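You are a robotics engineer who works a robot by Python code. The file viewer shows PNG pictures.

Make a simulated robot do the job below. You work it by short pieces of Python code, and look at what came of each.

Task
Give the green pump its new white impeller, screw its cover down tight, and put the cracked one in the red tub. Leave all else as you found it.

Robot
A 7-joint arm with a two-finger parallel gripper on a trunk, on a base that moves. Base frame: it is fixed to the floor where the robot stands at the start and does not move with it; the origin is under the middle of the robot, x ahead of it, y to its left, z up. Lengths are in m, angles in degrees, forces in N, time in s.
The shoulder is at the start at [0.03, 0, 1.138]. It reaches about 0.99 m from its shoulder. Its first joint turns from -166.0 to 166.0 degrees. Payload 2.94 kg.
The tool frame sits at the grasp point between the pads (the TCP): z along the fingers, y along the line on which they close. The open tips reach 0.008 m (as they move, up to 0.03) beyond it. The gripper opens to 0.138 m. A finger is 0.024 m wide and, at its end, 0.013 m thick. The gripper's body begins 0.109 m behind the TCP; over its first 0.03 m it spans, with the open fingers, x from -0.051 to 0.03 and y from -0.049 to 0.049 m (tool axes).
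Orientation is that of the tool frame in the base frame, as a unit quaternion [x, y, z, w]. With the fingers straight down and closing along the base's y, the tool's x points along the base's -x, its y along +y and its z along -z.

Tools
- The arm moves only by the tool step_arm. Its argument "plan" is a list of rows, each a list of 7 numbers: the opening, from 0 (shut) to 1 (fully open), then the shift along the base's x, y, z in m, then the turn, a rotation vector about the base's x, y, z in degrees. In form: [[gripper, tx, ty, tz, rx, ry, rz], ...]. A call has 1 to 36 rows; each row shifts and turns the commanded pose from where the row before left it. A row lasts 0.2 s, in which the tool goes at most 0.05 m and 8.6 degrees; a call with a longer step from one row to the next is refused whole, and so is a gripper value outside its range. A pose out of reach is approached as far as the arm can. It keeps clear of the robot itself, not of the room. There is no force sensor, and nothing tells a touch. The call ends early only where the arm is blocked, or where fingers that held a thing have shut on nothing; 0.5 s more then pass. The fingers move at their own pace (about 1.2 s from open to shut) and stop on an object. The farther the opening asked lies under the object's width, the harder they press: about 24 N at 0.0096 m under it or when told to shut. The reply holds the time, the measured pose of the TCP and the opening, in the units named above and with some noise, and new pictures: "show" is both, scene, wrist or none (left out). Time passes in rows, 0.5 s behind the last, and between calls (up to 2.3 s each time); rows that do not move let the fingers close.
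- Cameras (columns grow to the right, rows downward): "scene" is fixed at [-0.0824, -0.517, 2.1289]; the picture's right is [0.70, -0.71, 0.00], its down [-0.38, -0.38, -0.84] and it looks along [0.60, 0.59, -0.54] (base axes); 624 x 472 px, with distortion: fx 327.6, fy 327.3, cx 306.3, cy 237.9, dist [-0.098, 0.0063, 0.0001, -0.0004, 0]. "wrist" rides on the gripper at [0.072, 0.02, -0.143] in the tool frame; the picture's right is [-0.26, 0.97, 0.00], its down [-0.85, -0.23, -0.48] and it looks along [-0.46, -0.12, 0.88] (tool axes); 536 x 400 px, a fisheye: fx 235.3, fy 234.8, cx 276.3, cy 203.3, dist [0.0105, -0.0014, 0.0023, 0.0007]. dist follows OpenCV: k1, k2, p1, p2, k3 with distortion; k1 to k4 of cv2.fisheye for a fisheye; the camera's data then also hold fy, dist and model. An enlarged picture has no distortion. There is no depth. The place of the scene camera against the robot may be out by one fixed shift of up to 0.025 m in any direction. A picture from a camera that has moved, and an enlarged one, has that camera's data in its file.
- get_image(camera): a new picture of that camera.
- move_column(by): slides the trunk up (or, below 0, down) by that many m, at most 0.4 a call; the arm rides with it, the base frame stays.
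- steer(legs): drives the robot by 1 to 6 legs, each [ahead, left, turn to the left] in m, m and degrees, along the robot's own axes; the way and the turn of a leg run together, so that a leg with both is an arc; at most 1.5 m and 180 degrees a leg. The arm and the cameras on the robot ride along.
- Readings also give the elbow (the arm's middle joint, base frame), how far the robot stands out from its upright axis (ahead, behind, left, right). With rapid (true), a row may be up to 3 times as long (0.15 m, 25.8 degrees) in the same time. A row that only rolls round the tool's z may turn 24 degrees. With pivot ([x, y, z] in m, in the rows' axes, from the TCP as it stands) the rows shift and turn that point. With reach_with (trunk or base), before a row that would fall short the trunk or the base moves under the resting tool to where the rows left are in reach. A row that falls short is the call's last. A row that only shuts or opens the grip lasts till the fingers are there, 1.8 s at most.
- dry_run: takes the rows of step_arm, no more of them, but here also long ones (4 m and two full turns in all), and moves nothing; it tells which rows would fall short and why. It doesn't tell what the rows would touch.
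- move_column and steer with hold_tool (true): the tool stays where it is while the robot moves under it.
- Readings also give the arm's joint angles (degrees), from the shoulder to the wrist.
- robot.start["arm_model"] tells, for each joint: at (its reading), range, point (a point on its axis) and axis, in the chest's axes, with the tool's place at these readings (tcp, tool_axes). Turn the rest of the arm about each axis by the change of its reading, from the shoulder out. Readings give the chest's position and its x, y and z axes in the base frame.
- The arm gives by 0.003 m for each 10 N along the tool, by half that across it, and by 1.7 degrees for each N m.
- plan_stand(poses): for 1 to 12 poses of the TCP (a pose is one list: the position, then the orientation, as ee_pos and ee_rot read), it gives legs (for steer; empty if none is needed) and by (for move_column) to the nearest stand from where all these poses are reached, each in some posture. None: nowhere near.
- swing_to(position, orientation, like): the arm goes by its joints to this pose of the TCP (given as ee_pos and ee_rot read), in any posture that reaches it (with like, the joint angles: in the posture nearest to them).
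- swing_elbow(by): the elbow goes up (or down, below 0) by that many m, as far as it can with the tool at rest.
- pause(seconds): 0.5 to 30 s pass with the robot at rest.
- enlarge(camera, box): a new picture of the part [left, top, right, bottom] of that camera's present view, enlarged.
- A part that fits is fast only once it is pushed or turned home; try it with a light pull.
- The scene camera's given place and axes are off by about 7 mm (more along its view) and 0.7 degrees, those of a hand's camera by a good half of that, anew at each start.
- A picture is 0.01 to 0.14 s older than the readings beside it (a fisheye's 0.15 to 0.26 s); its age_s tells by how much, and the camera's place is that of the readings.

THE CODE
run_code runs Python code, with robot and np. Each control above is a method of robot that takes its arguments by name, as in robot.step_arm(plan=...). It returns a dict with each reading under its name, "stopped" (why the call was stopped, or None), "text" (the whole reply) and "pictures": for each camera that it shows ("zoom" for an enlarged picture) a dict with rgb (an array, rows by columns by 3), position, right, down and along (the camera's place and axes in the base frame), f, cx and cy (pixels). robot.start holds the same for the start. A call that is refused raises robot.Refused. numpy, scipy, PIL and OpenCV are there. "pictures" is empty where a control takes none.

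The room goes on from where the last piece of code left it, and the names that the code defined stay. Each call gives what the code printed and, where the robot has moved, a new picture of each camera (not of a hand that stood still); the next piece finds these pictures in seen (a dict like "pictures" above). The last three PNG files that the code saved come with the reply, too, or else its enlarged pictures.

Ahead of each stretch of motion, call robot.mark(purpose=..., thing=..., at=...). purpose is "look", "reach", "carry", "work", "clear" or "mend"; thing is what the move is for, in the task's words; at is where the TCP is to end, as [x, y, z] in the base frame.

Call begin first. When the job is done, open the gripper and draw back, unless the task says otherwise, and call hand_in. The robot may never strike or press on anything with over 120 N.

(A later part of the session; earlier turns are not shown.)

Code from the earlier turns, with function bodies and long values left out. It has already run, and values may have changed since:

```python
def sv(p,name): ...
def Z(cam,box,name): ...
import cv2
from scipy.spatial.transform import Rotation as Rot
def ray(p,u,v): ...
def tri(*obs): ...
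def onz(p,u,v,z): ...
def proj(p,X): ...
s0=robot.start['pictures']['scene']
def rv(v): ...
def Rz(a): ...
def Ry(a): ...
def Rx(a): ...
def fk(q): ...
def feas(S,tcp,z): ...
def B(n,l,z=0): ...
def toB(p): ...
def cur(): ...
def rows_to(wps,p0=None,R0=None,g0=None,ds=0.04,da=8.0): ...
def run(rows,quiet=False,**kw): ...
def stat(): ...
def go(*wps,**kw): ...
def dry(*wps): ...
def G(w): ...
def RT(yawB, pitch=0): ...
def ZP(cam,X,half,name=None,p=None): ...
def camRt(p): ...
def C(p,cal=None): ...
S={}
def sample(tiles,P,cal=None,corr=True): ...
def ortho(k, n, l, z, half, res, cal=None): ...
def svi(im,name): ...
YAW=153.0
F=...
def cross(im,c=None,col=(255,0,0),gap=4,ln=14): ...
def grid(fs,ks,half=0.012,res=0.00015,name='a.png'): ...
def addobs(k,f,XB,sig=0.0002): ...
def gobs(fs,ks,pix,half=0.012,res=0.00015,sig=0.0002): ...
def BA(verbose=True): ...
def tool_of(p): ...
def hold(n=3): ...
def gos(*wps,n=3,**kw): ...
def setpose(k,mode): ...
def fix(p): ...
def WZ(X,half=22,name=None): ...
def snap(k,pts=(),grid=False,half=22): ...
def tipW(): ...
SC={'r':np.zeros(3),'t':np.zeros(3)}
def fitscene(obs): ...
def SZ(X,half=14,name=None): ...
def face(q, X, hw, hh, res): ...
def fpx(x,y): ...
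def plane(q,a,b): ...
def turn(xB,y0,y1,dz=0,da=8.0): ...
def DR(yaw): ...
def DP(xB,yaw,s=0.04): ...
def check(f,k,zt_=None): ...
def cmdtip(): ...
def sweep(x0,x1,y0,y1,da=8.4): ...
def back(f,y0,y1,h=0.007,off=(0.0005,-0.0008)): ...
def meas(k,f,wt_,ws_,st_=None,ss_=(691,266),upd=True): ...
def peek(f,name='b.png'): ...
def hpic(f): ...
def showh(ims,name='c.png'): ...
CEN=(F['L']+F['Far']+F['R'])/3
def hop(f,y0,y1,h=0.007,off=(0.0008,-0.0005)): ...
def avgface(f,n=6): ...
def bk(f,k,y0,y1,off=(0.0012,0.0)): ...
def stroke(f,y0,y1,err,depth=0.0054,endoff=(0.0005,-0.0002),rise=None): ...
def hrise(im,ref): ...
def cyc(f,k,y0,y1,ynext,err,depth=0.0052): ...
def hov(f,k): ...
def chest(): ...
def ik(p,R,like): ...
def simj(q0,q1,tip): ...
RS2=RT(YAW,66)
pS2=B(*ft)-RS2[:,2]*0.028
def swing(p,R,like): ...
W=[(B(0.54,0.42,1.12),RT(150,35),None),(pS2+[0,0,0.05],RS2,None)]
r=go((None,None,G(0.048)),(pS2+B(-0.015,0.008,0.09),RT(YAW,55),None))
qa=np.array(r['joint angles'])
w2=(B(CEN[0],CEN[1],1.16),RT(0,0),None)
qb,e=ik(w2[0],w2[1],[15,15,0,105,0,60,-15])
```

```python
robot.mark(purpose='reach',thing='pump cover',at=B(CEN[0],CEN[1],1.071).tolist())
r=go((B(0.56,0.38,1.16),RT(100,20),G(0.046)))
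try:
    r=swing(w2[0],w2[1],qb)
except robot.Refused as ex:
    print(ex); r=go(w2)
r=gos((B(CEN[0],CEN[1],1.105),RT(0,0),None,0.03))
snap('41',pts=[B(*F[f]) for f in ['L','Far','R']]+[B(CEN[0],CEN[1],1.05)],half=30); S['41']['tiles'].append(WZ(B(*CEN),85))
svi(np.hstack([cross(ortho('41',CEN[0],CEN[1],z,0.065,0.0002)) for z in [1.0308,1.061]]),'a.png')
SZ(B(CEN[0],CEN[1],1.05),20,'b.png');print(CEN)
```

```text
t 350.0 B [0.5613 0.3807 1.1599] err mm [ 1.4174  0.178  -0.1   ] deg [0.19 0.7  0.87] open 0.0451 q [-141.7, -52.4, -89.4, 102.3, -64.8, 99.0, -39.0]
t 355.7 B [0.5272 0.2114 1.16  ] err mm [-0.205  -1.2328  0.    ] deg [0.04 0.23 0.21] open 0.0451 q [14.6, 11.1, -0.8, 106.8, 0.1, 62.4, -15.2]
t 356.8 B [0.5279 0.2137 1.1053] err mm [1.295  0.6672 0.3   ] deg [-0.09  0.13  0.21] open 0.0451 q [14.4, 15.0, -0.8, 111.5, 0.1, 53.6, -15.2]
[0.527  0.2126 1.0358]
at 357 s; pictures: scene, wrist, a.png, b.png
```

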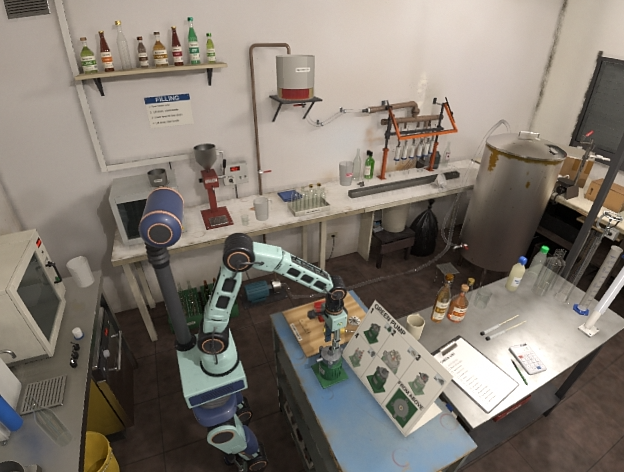

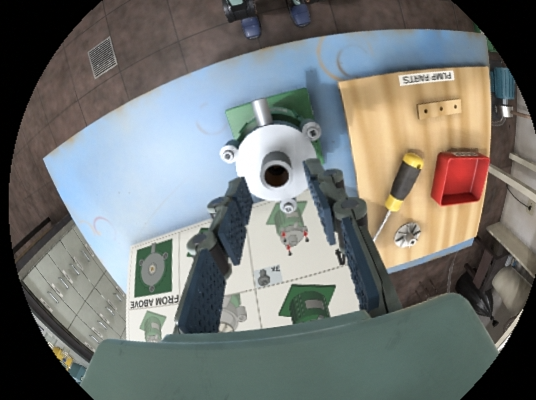

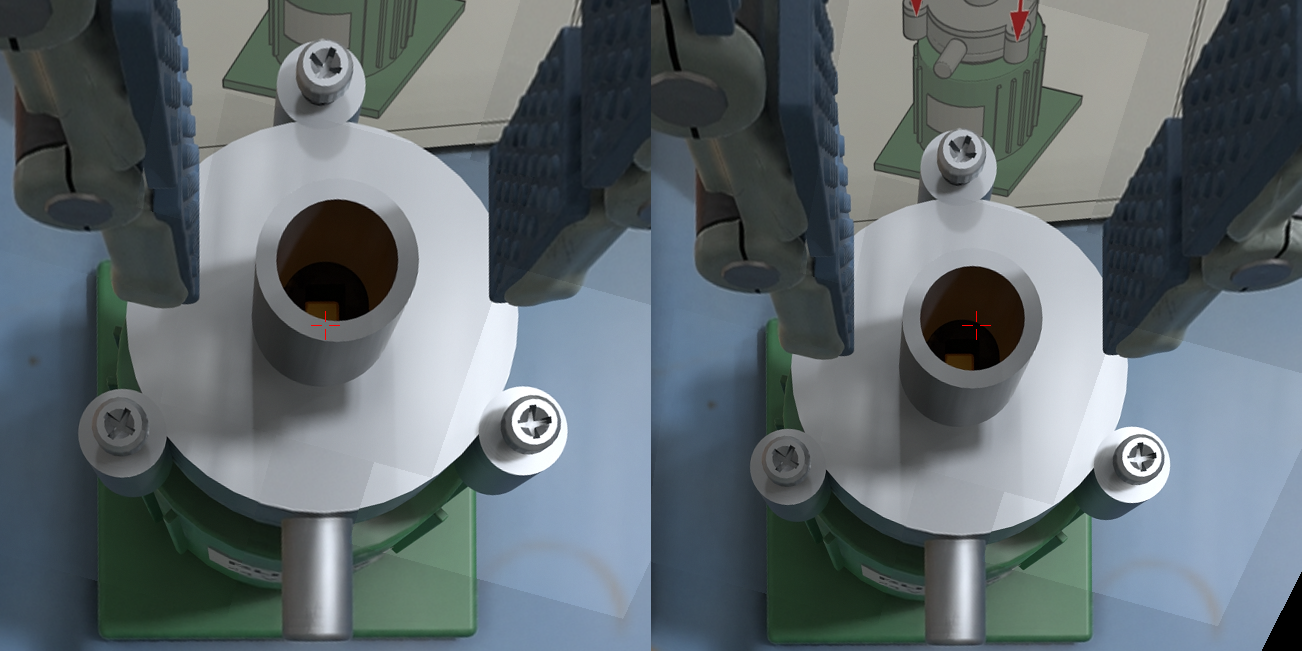

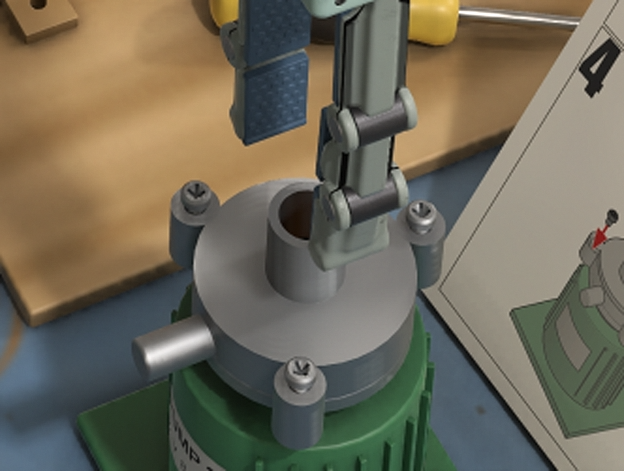

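```python
r=gos((B(CEN[0],CEN[1],1.071),RT(0,0),None,0.018),(None,None,G(0.014)),n=1)
def snapc(k,c,z):
    snap(k,pts=[B(*(F[f]-CEN+[c[0],c[1],z])) for f in ['L','Far','R']],half=25); S[k]['tiles'].append(WZ(B(c[0],c[1],z),95))
snapc('42',CEN,1.033); S['42']['sc']=ZP('scene',B(*CEN),15,p=C(s0,SC))
robot.mark(purpose='carry',thing='pump cover, set aside on the bench',at=B(0.50,0.06,0.945).tolist())
r=gos((B(CEN[0],CEN[1],1.083),None,None,0.003),n=1)
snapc('43',CEN,1.04)
svi(np.hstack([S['42']['tiles'][-1]['rgb'],S['43']['tiles'][-1]['rgb']]),'a.png')
SZ(B(*CEN),15,'b.png');
```

```text
t 358.5 B [0.5277 0.2126 1.0713] err mm [ 0.695  -0.2328  0.3   ] deg [0.04 0.23 0.21] open 0.0279 q [14.5, 18.1, -0.9, 113.7, 0.3, 48.5, -15.3]
t 359.6 B [0.528  0.2127 1.0816] err mm [ 0.995  -0.2328 -1.4   ] deg [-0.07  0.25  0.21] open 0.0279 q [14.4, 17.0, -0.9, 112.9, 0.2, 50.3, -15.3]
at 360 s; pictures: scene, wrist, a.png, b.png
```

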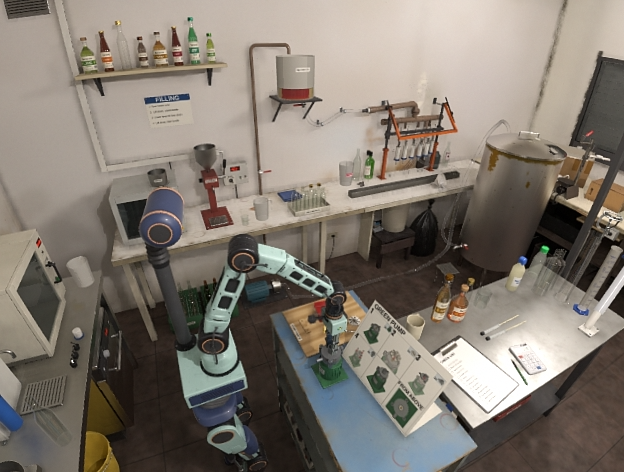

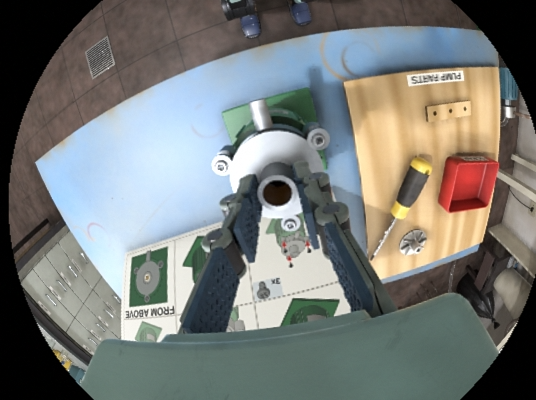

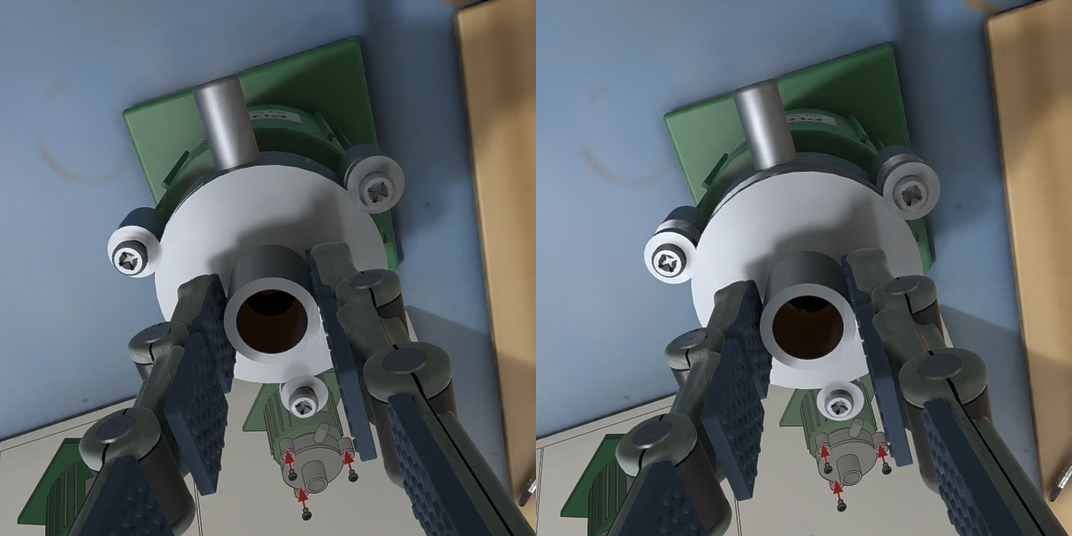

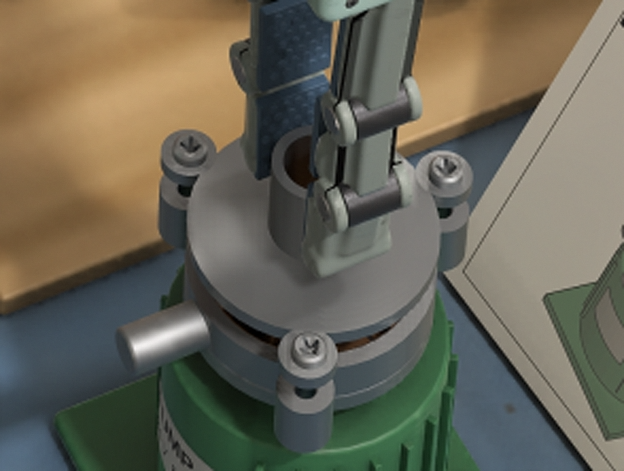

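```python
CV=np.array([0.505,0.055])
r=gos((B(CEN[0],CEN[1],1.112),None,None,0.02),(B(0.512,0.10,1.105),None,None,0.03),(B(*CV,1.06),None,None,0.03),(B(*CV,0.975),None,None,0.03),(B(*CV,0.96),None,None,0.008),n=1)
snapc('44',CV,0.92)
SZ(B(*CV,0.92),13,'b.png'); SZ(B(*CEN),12,'c.png'); svi(S['44']['tiles'][-1]['rgb'],'a.png')
```

```text
t 362.8 B [0.505  0.0547 0.9596] err mm [-0.0829 -0.3011 -0.4   ] deg [0.04 0.23 0.21] open 0.0279 q [30.8, 35.7, -4.9, 107.4, 4.4, 37.2, -38.2]
at 363 s; pictures: scene, wrist, b.png, c.png, a.png
```

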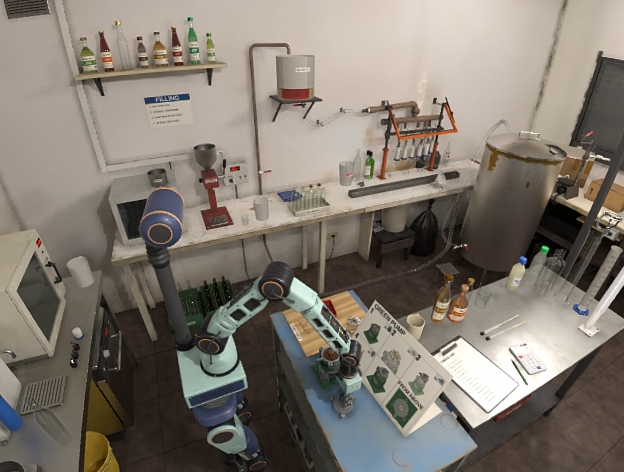

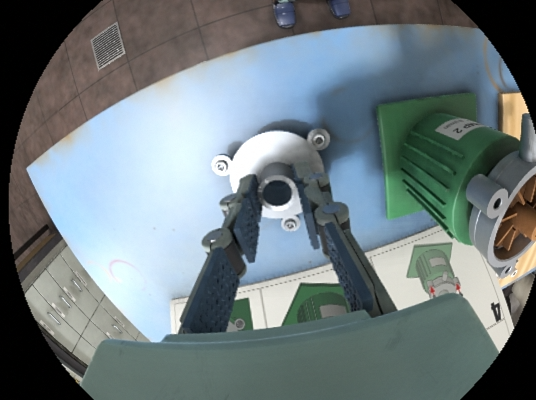

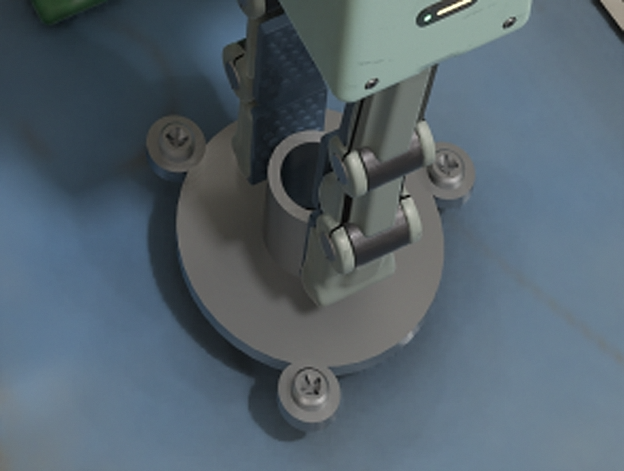

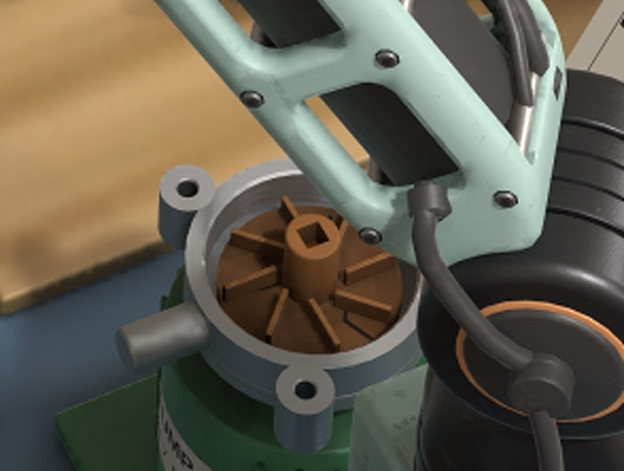

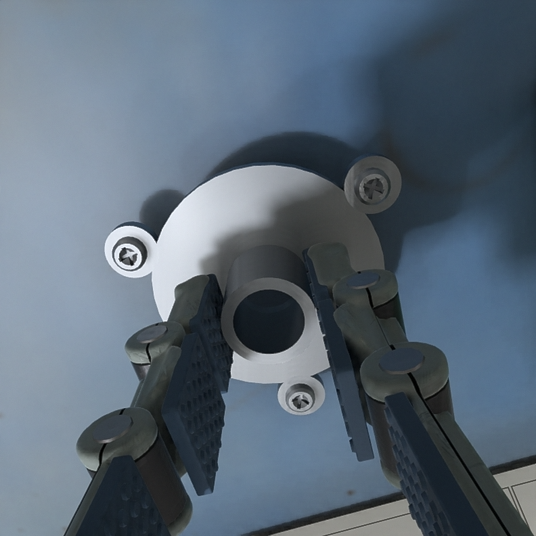

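```python
r=gos((B(*CV,0.9452),None,None,0.0025),n=1)
snapc('45',CV,0.91)
SZ(B(*CV,0.92),13,'b.png'); svi(S['45']['tiles'][-1]['rgb'],'a.png')
WZ(B(0.515,0.19,1.02),55,'c.png');
```

```text
t 364.3 B [0.5052 0.0545 0.9464] err mm [ 0.0171 -0.5011  1.2   ] deg [0.04 0.23 0.21] open 0.0279 q [30.9, 37.4, -4.6, 107.4, 4.6, 35.5, -38.2]
at 364 s; pictures: scene, wrist, b.png, a.png, c.png
```

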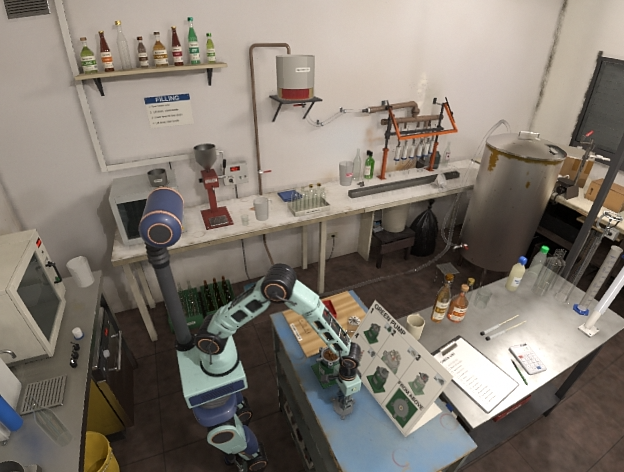

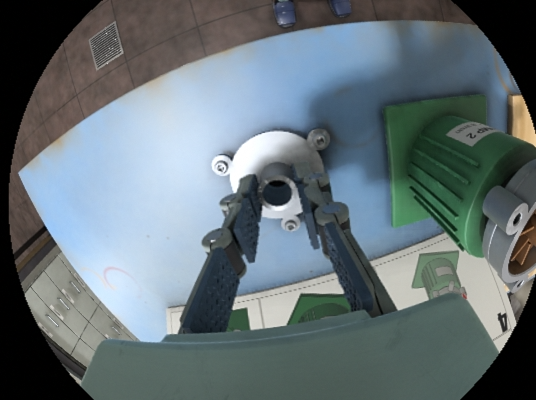

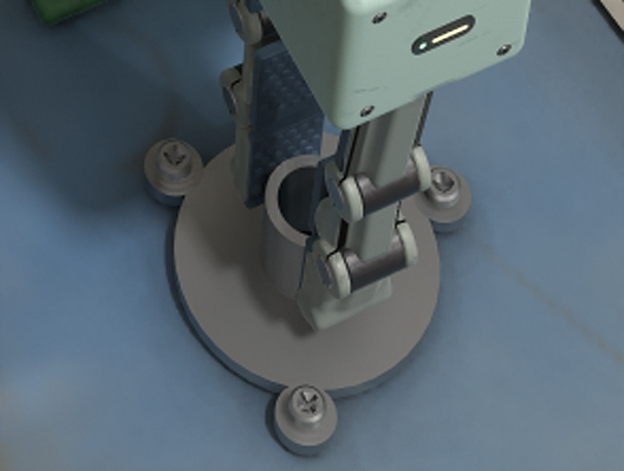

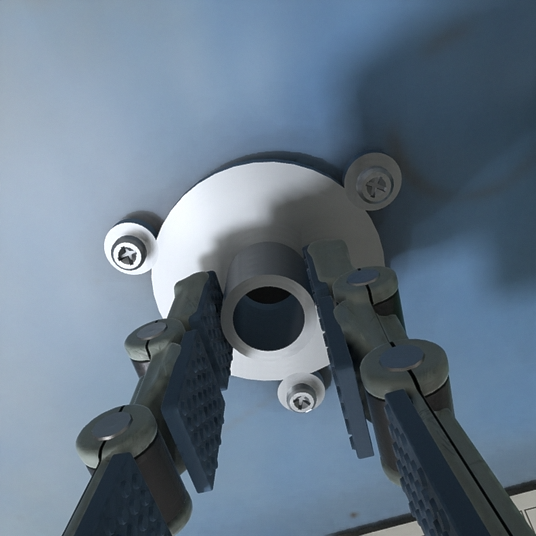

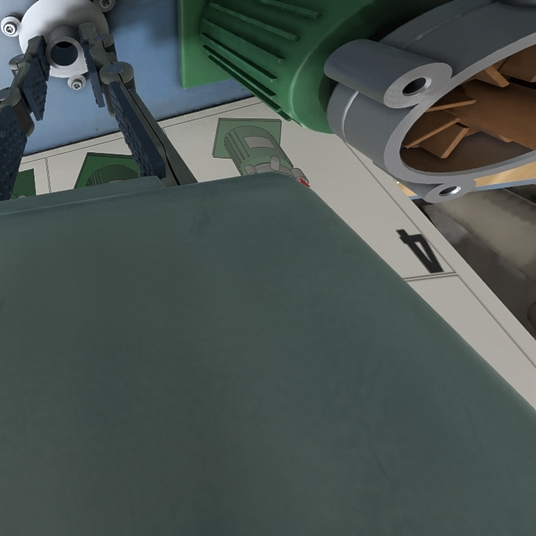

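```python
go((B(*CV,0.944),None,None),quiet=True)
robot.mark(purpose='reach',thing='cracked impeller',at=B(CEN[0],CEN[1],1.055).tolist())
r=gos((None,None,G(0.042)),(B(*CV,1.0),None,None,0.03),(B(0.507,0.075,1.095),None,G(0.034)),(B(CEN[0],CEN[1],1.09),None,None))
snap('46',pts=[B(*(F[f]+[0,0,-0.01])) for f in ['L','Far','R']]+[B(CEN[0],CEN[1],1.035)],half=25); S['46']['tiles'].append(WZ(B(CEN[0],CEN[1],1.025),85))
S['46s']={'tiles':[ZP('scene',B(CEN[0],CEN[1],1.028),14,'b.png',p=C(s0,SC))]}
svi(np.hstack([cross(ortho('46',CEN[0],CEN[1],1.026,0.06,0.0002)),cross(ortho('46s',CEN[0],CEN[1],1.026,0.06,0.0002,cal=SC))]),'a.png')
SZ(B(*CV,0.92),13,'c.png');
```

```text
t 367.9 B [0.528  0.2144 1.0888] err mm [ 1.595   1.3672 -1.2   ] deg [-0.09  0.13  0.21] open 0.0338 q [13.8, 16.3, -1.5, 112.6, 0.4, 51.1, -15.3]
at 368 s; pictures: scene, wrist, b.png, a.png, c.png
```

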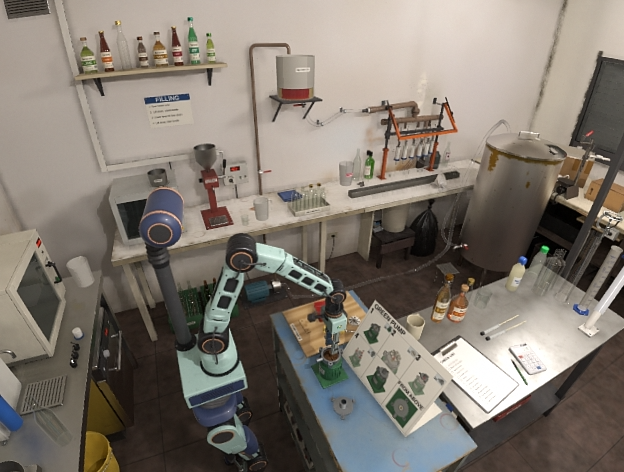

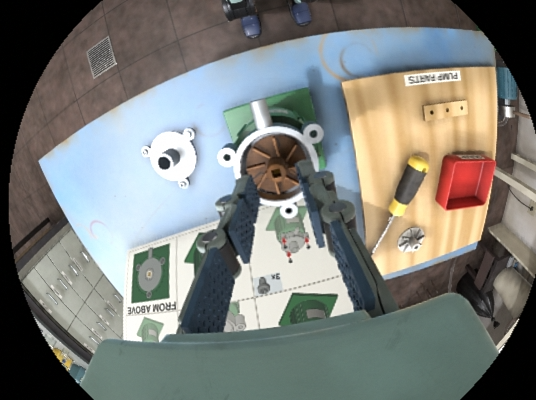

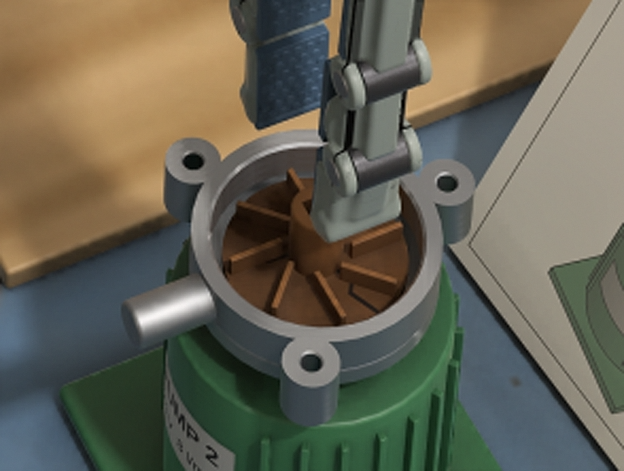

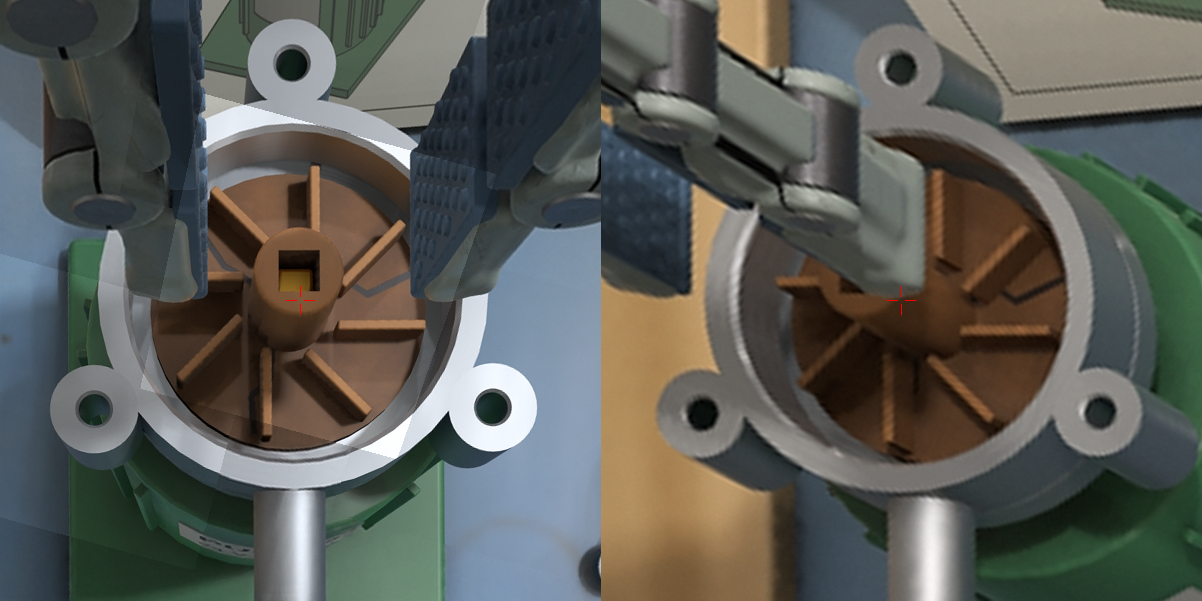

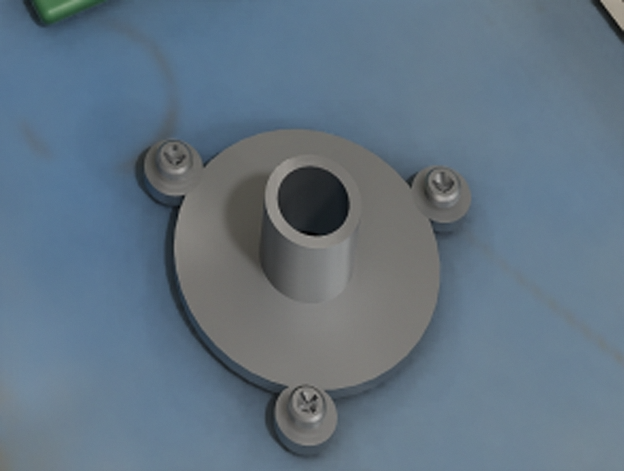

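```python
r=gos((B(CEN[0],CEN[1],1.0565),None,None,0.017),(None,None,G(0.0)),n=1)
def snapi(k,z):
    snap(k,pts=[B(*(F[f]+[0,0,-0.01])) for f in ['L','Far','R']]+[B(CEN[0],CEN[1],z)],half=25); S[k]['tiles'].append(WZ(B(CEN[0],CEN[1],1.025),95))
snapi('47',1.038)
OLD=np.array([0.565,0.578])
robot.mark(purpose='carry',thing='cracked impeller, out of the pump',at=B(*OLD,0.955).tolist())
r=gos((B(CEN[0],CEN[1],1.085),None,None,0.005),n=1)
snapi('48',1.066)
svi(np.hstack([S['47']['tiles'][-1]['rgb'],S['48']['tiles'][-1]['rgb']]),'a.png')
SZ(B(*CEN),15,'b.png');
```

```text
t 369.6 B [0.5266 0.2127 1.0558] err mm [-0.305   0.2672 -0.7   ] deg [-0.07  0.25  0.21] open 0.017 q [13.9, 19.5, -1.5, 114.6, 0.6, 46.1, -15.6]
t 371.2 B [0.5269 0.2134 1.0854] err mm [0.195  0.7672 0.4   ] deg [-0.09  0.13  0.21] open 0.017 q [13.9, 16.7, -1.6, 112.9, 0.5, 50.5, -15.5]
at 371 s; pictures: scene, wrist, a.png, b.png
```

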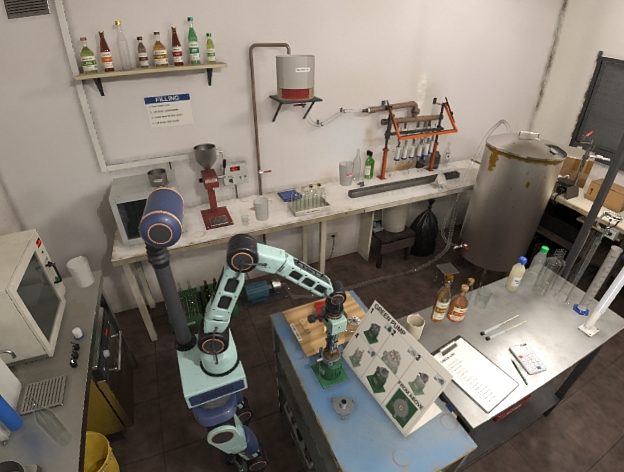

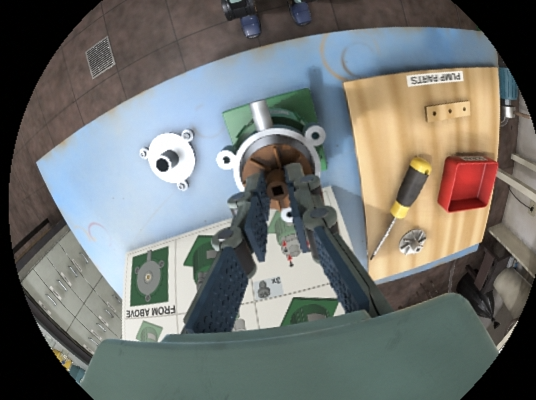

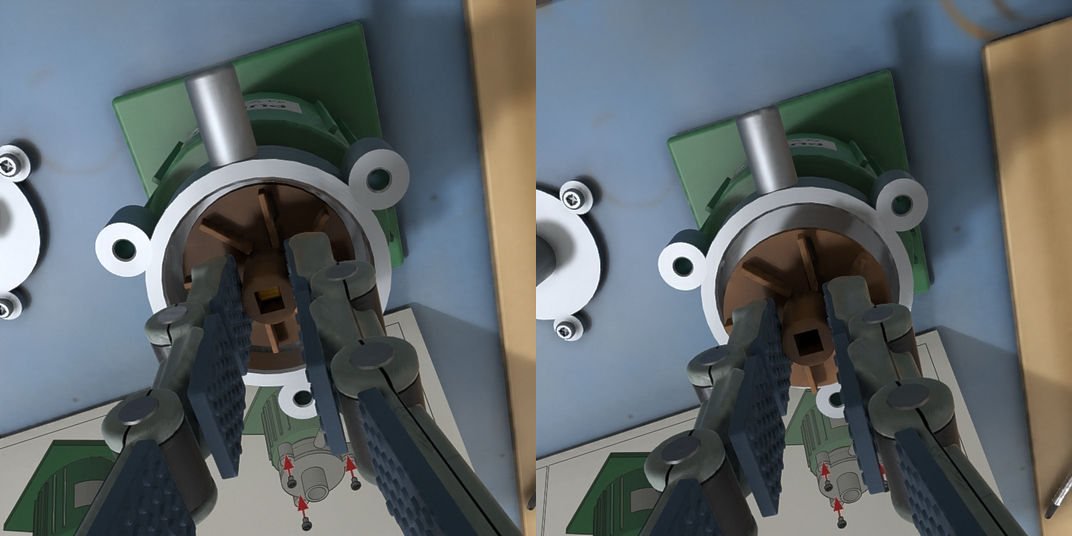

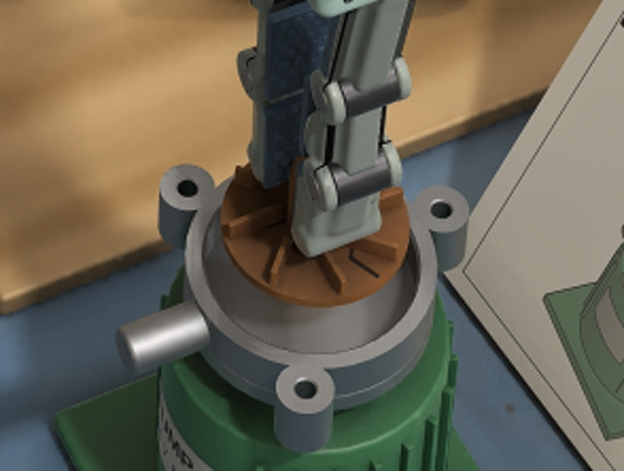

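```python
IMP=F['imp'].copy()
W1=[(B(0.53,0.26,1.095),None,None),(B(0.56,0.54,1.03),None,None),(B(*OLD,0.98),None,None,0.03),(B(*OLD,0.9545),None,None,0.009)]
W2=[(None,None,G(0.034)),(B(*OLD,1.01),None,None,0.03),(B(0.74,0.43,1.015),RT(-21.2),None),(B(IMP[0],IMP[1],0.985),None,None,0.025)]
dry(*W1,*W2)
r=go(*W1)
S['49s']={'tiles':[ZP('scene',B(CEN[0],CEN[1],1.028),12,'b.png',p=C(s0,SC))]}
robot.mark(purpose='reach',thing='new white impeller',at=B(IMP[0],IMP[1],0.9545).tolist())
r=gos(*W2)
snap('49',pts=[B(*IMP)],half=22); S['49']['tiles'].append(WZ(B(*IMP),75))
svi(np.hstack([cross(ortho('49',*IMP,0.035,0.00012)),cross(ortho('49s',CEN[0],CEN[1],1.028,0.035,0.00012,cal=SC))]),'a.png')
```

```text
every row is in reach
t 374.8 B [0.5647 0.578  0.9555] err mm [-0.2648  0.1194  1.    ] deg [ 0.09 -0.13  0.21] open 0.017 q [-24.6, 41.2, 5.9, 97.8, -5.7, 41.3, 33.5]
t 377.9 B [0.7652 0.4119 0.9843] err mm [-0.6103  0.0387 -0.7   ] deg [ 0.07 -0.15  0.3 ] open 0.0339 q [-7.2, 59.0, 0.2, 56.2, -0.1, 64.8, 28.7]
at 378 s; pictures: scene, wrist, b.png, a.png
```

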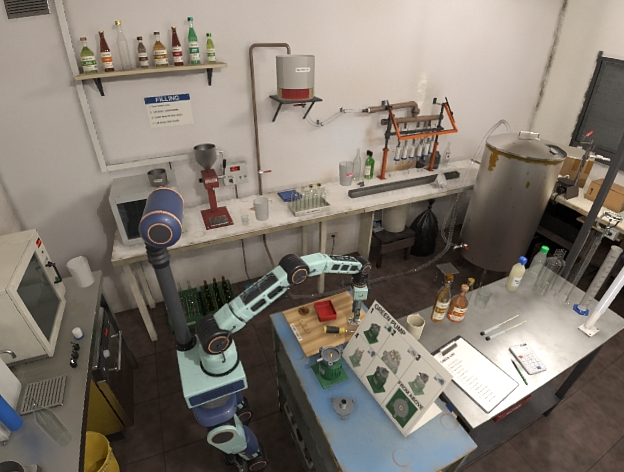

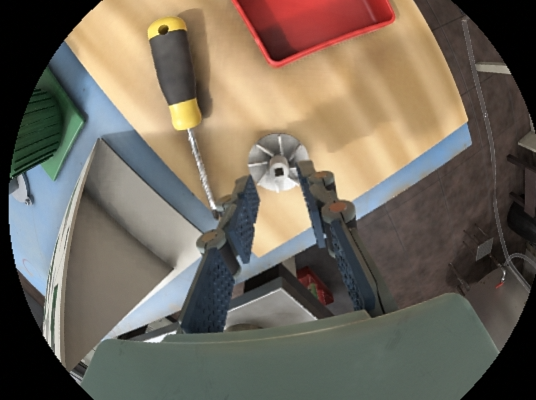

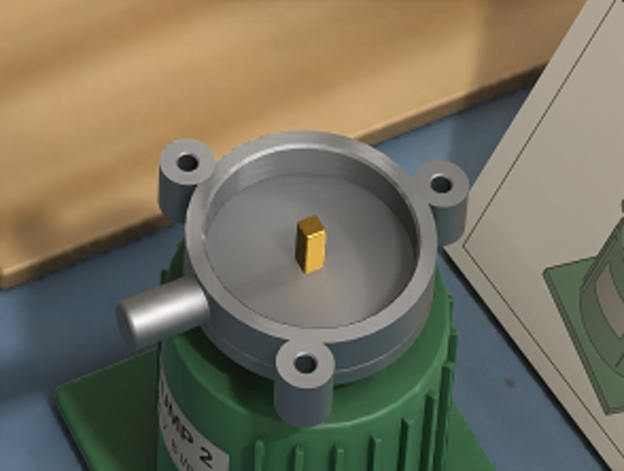

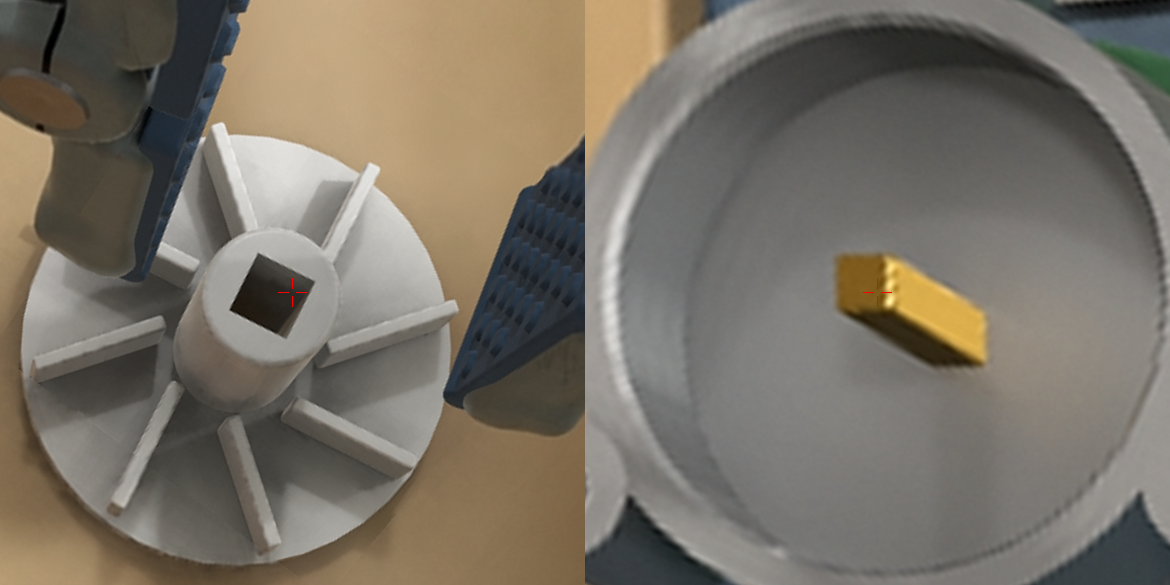

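```python
IMP=IMP+[-0.0009,0.0023,0]
r=gos((B(IMP[0],IMP[1],0.9547),RT(-27.7),None,0.015),(None,None,G(0.0)),n=1)
def toolortho(k,x,y,z,half,res):
    # plane z in the tool frame; up = -x, left = +y (as the bench picture with yaw 0)
    r=S[k]['r'];p=np.array(r['ee_pos']);R=Rot.from_quat(r['ee_rot']).as_matrix()
    N=int(round(half/res)); a=np.arange(-N,N+1)*res; dy,dx=np.meshgrid(-a,a)
    P=np.stack([x+dx,y+dy,np.full_like(dx,z)],-1)@R.T+p
    return sample(S[k]['tiles'],P)
robot.mark(purpose='carry',thing='new white impeller onto the pump shaft',at=B(CEN[0],CEN[1],1.0565).tolist())
r=gos((B(IMP[0]-0.005,IMP[1],1.0),None,None,0.025),(B(0.60,0.33,1.095),RT(-5),None),(B(CEN[0],CEN[1],1.095),RT(0),None,0.03),(B(CEN[0],CEN[1],1.081),None,None,0.007))
snapi('50',1.062)
def gam(im,g=0.6): return (255*(im/255.)**g).astype('u1')
svi(np.hstack([cross(gam(toolortho(k,0,0,0.0185,0.014,0.00007),g)) for k,g in [('47',.5),('48',.5),('50',1)]]),'a.png')
for f in ['L','Far','R']: F['h'+f]=F[f]*[1,1,0]+[0,0,1.026]
grid(['hL','hFar','hR'],['46','47','48','50'],half=0.01,res=0.0001,name='b.png')
svi(np.hstack([S['50']['tiles'][-1]['rgb'][:471],SZ(B(*CEN),13)['rgb']]),'c.png')
```

```text
t 379.7 B [0.7647 0.4131 0.9543] err mm [-0.7072 -1.1311 -0.4   ] deg [ 0.05  0.1  -0.03] open 0.0168 q [-8.1, 61.5, -1.2, 56.5, 1.3, 62.1, 35.2]
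t 383.4 B [0.5287 0.214  1.0806] err mm [ 2.095   0.6672 -0.4   ] deg [-0.2   0.15  0.21] open 0.0168 q [15.3, 17.1, 0.1, 113.1, -0.2, 49.7, -14.8]
at 383 s; pictures: scene, wrist, a.png, b.png, c.png
```

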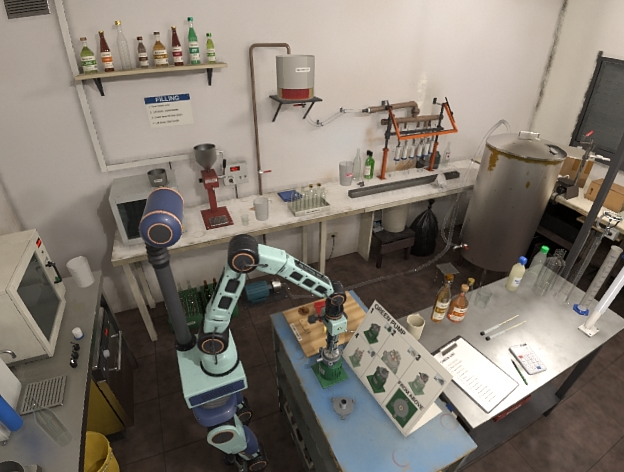

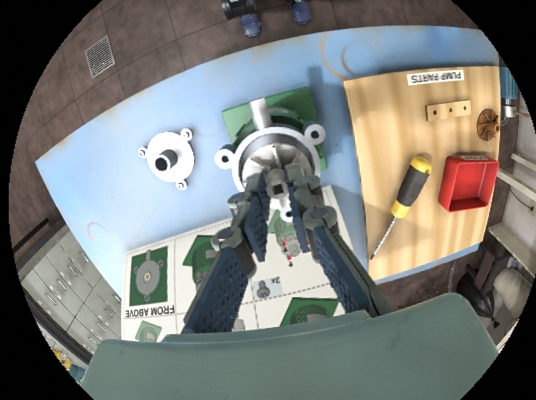

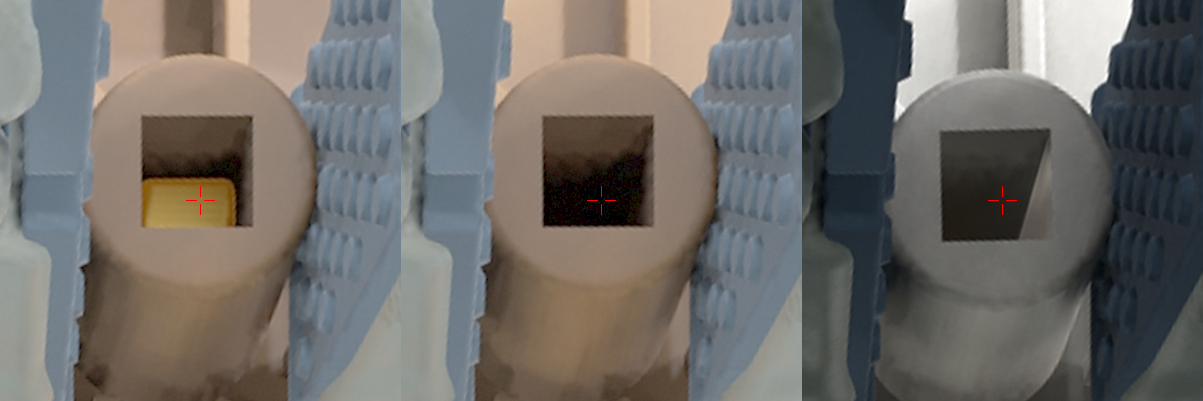

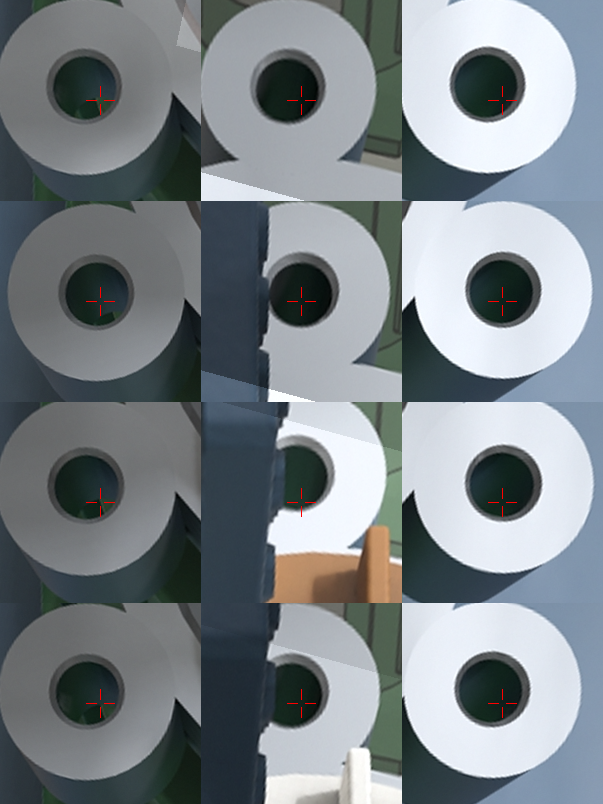

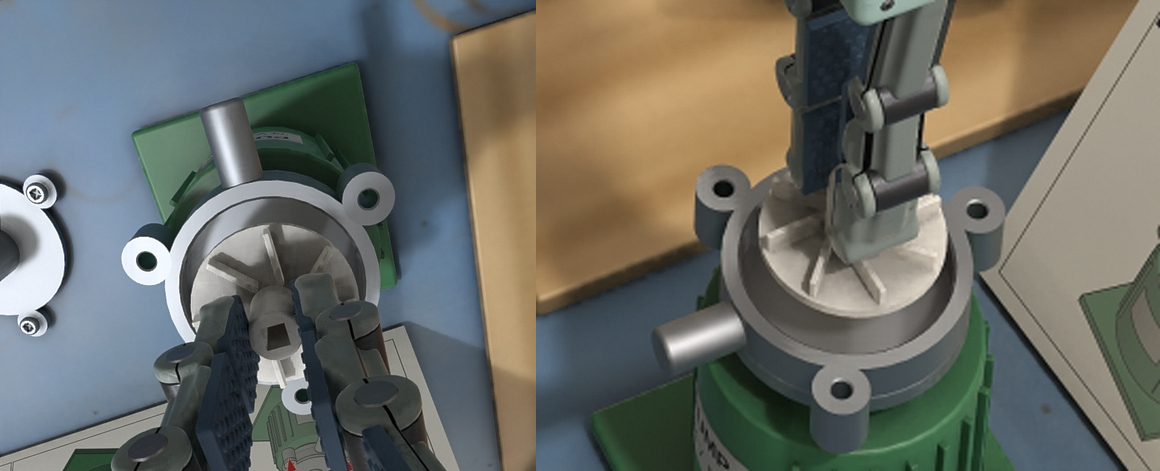

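```python
from scipy.ndimage import map_coordinates
from scipy.optimize import minimize
def fitc(im,rs,search=30):
    g=cv2.GaussianBlur(np.log(cv2.cvtColor(im,cv2.COLOR_RGB2GRAY).astype('f4')+20),(0,0),1.2); c=im.shape[0]//2; th=np.linspace(0,2*np.pi,120,endpoint=False)
    def sc(x):
        s=0
        for r,sg in rs:
            d=[map_coordinates(g,[c+x[1]+(r+e)*np.sin(th),c+x[0]+(r+e)*np.cos(th)],order=1,mode='nearest') for e in (2,-2)]
            s+=np.tanh(sg*(d[0]-d[1])/0.25).mean()
        return -s
    b=min(((x,y) for x in range(-search,search+1,3) for y in range(-search,search+1,3)),key=sc); o=minimize(sc,b,method='Nelder-Mead',options={'xatol':.05,'initial_simplex':np.array(b)+np.array([[0,0],[1.5,0],[0,1.5]])}); return o.x,-o.fun
def pumprel(k):
    o=[]
    for f in ['hL','hR']:
        x,s=fitc(ortho(k,*F[f],0.013,0.0001),[(37.5,1),(87.5,-1)]); o.append([-x[1]*.1,-x[0]*.1])
    o=np.array(o); r=S[k]['r']; rel=(CEN-toB(r['ee_pos']))[:2]*1e3+o.mean(0); print(k,'pump rel TCP mm',rel,'yaw',np.degrees((o[1,0]-o[0,0])/79.6).round(2)); return rel
for k in ['46','47','48','50']: pumprel(k)
r=gos((B(CEN[0]-0.0011,CEN[1]-0.0003,1.0775),RT(-1.3),None))
snapi('51',1.058); pumprel('51')
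svi(np.hstack([cross(gam(toolortho(k,0,0,0.0185,0.014,0.00007),g)) for k,g in [('47',.5),('51',.7)]]),'a.png')
svi(np.hstack([cross(gam(toolortho(k,0,0,0.0415,0.032,0.00012),g)) for k,g in [('48',.6),('51',1)]]),'b.png')
```

```text
46 pump rel TCP mm [ 0.5218 -0.3099] yaw 0.16
47 pump rel TCP mm [1.4331 0.0123] yaw 0.2
48 pump rel TCP mm [ 1.888 -0.12 ] yaw 0.17
50 pump rel TCP mm [-0.3973 -0.2113] yaw 0.19
t 384.3 B [0.5274 0.2118 1.0776] err mm [ 1.2288 -0.9529  0.1   ] deg [-0.2   0.16  0.  ] open 0.0168 q [15.1, 17.4, -0.1, 113.5, -0.1, 49.1, -13.5]
51 pump rel TCP mm [ 0.8037 -0.0592] yaw 0.24
at 384 s; pictures: scene, wrist, a.png, b.png
```

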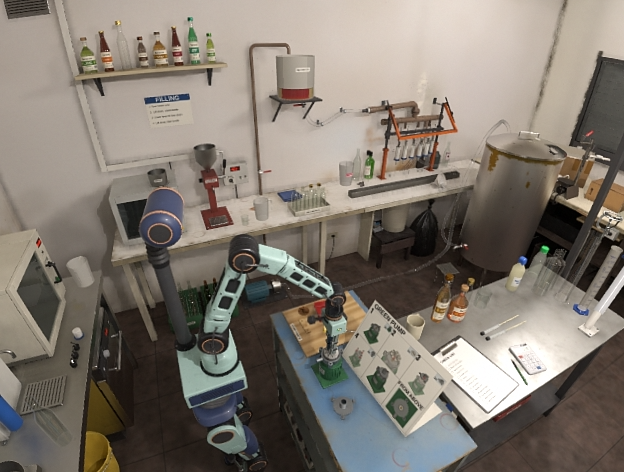

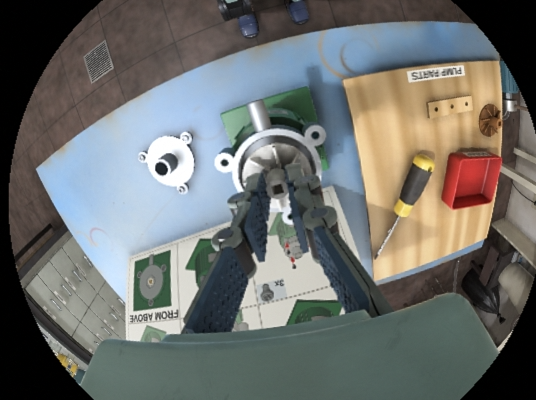

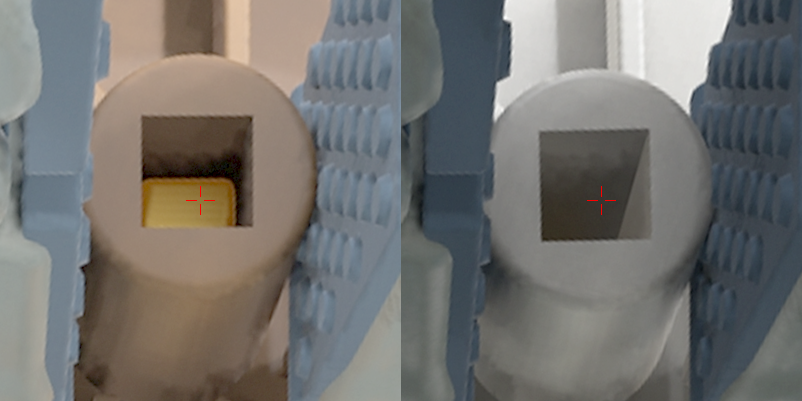

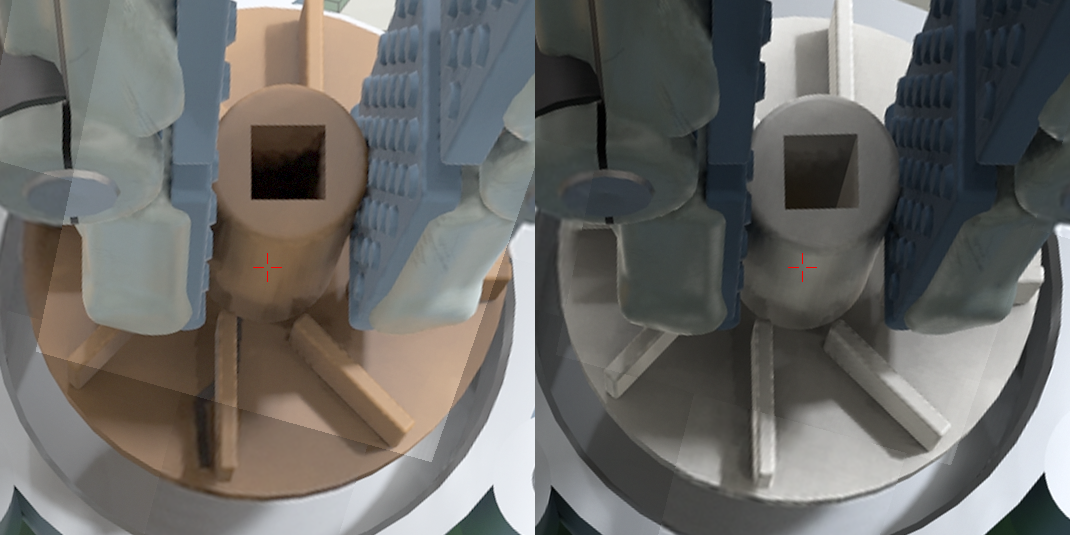

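```python
x=[CEN[0]-0.0010,CEN[1]-0.0003]
r=gos((B(*x,1.070),None,None,0.002),n=1)
snapi('52',1.051); pumprel('52')
svi(np.hstack([cross(gam(toolortho(k,0,0,0.0185,0.014,0.00007),g)) for k,g in [('51',.7),('52',.7)]]),'a.png')
SZ(B(*CEN),13,'b.png');
```

```text
t 385.4 B [0.5267 0.2123 1.0691] err mm [ 0.7357 -0.2166 -0.9   ] deg [-0.2   0.16  0.  ] open 0.0168 q [15.1, 18.1, -0.2, 114.0, -0.1, 47.9, -13.5]
52 pump rel TCP mm [0.2367 0.3452] yaw 0.2
at 385 s; pictures: scene, wrist, a.png, b.png
```

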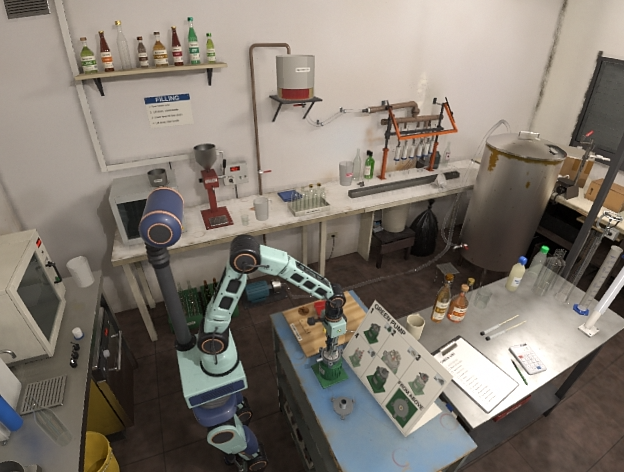

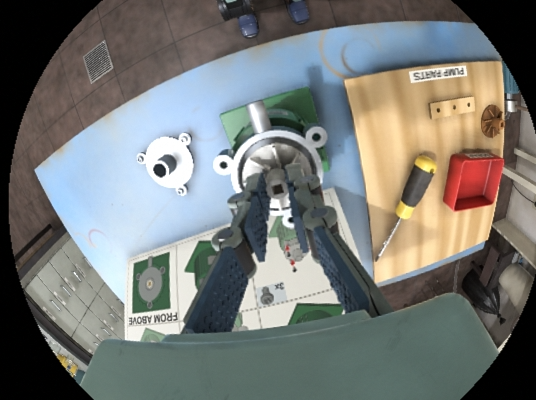

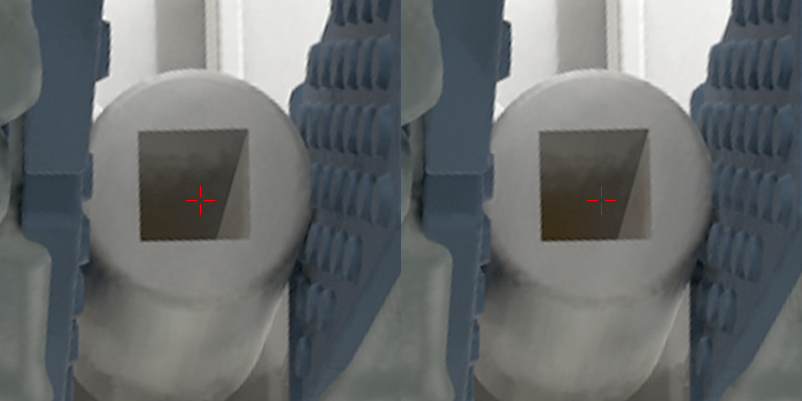

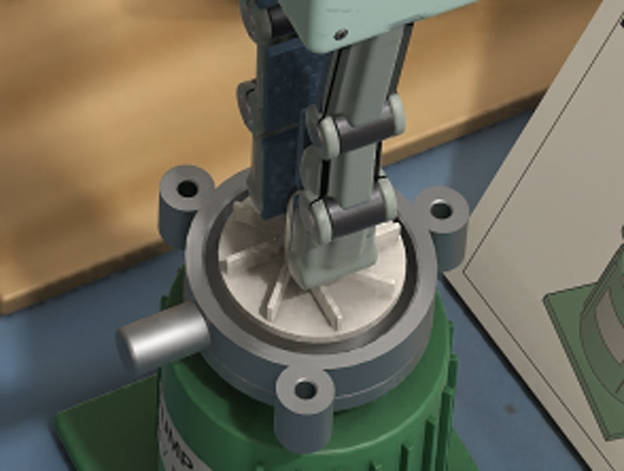

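```python
robot.mark(purpose='work',thing='press the new impeller home',at=B(*x,1.054).tolist())
r=gos((B(*x,1.0535),None,None,0.003),n=1)
snapi('53',1.038); pumprel('53')
svi(np.hstack([cross(gam(toolortho(k,0,0,0.0185,0.014,0.00007),g)) for k,g in [('47',.5),('52',.7),('53',.7)]]),'a.png')
SZ(B(*CEN),13,'b.png');
```

```text
t 386.9 B [0.5263 0.2118 1.0571] err mm [ 0.1357 -0.5166  3.6   ] deg [-0.22  0.04  0.  ] open 0.0168 q [15.2, 19.4, -0.2, 114.6, 0.0, 45.9, -13.7]
53 pump rel TCP mm [1.1986 0.5605] yaw 0.23
at 387 s; pictures: scene, wrist, a.png, b.png
```

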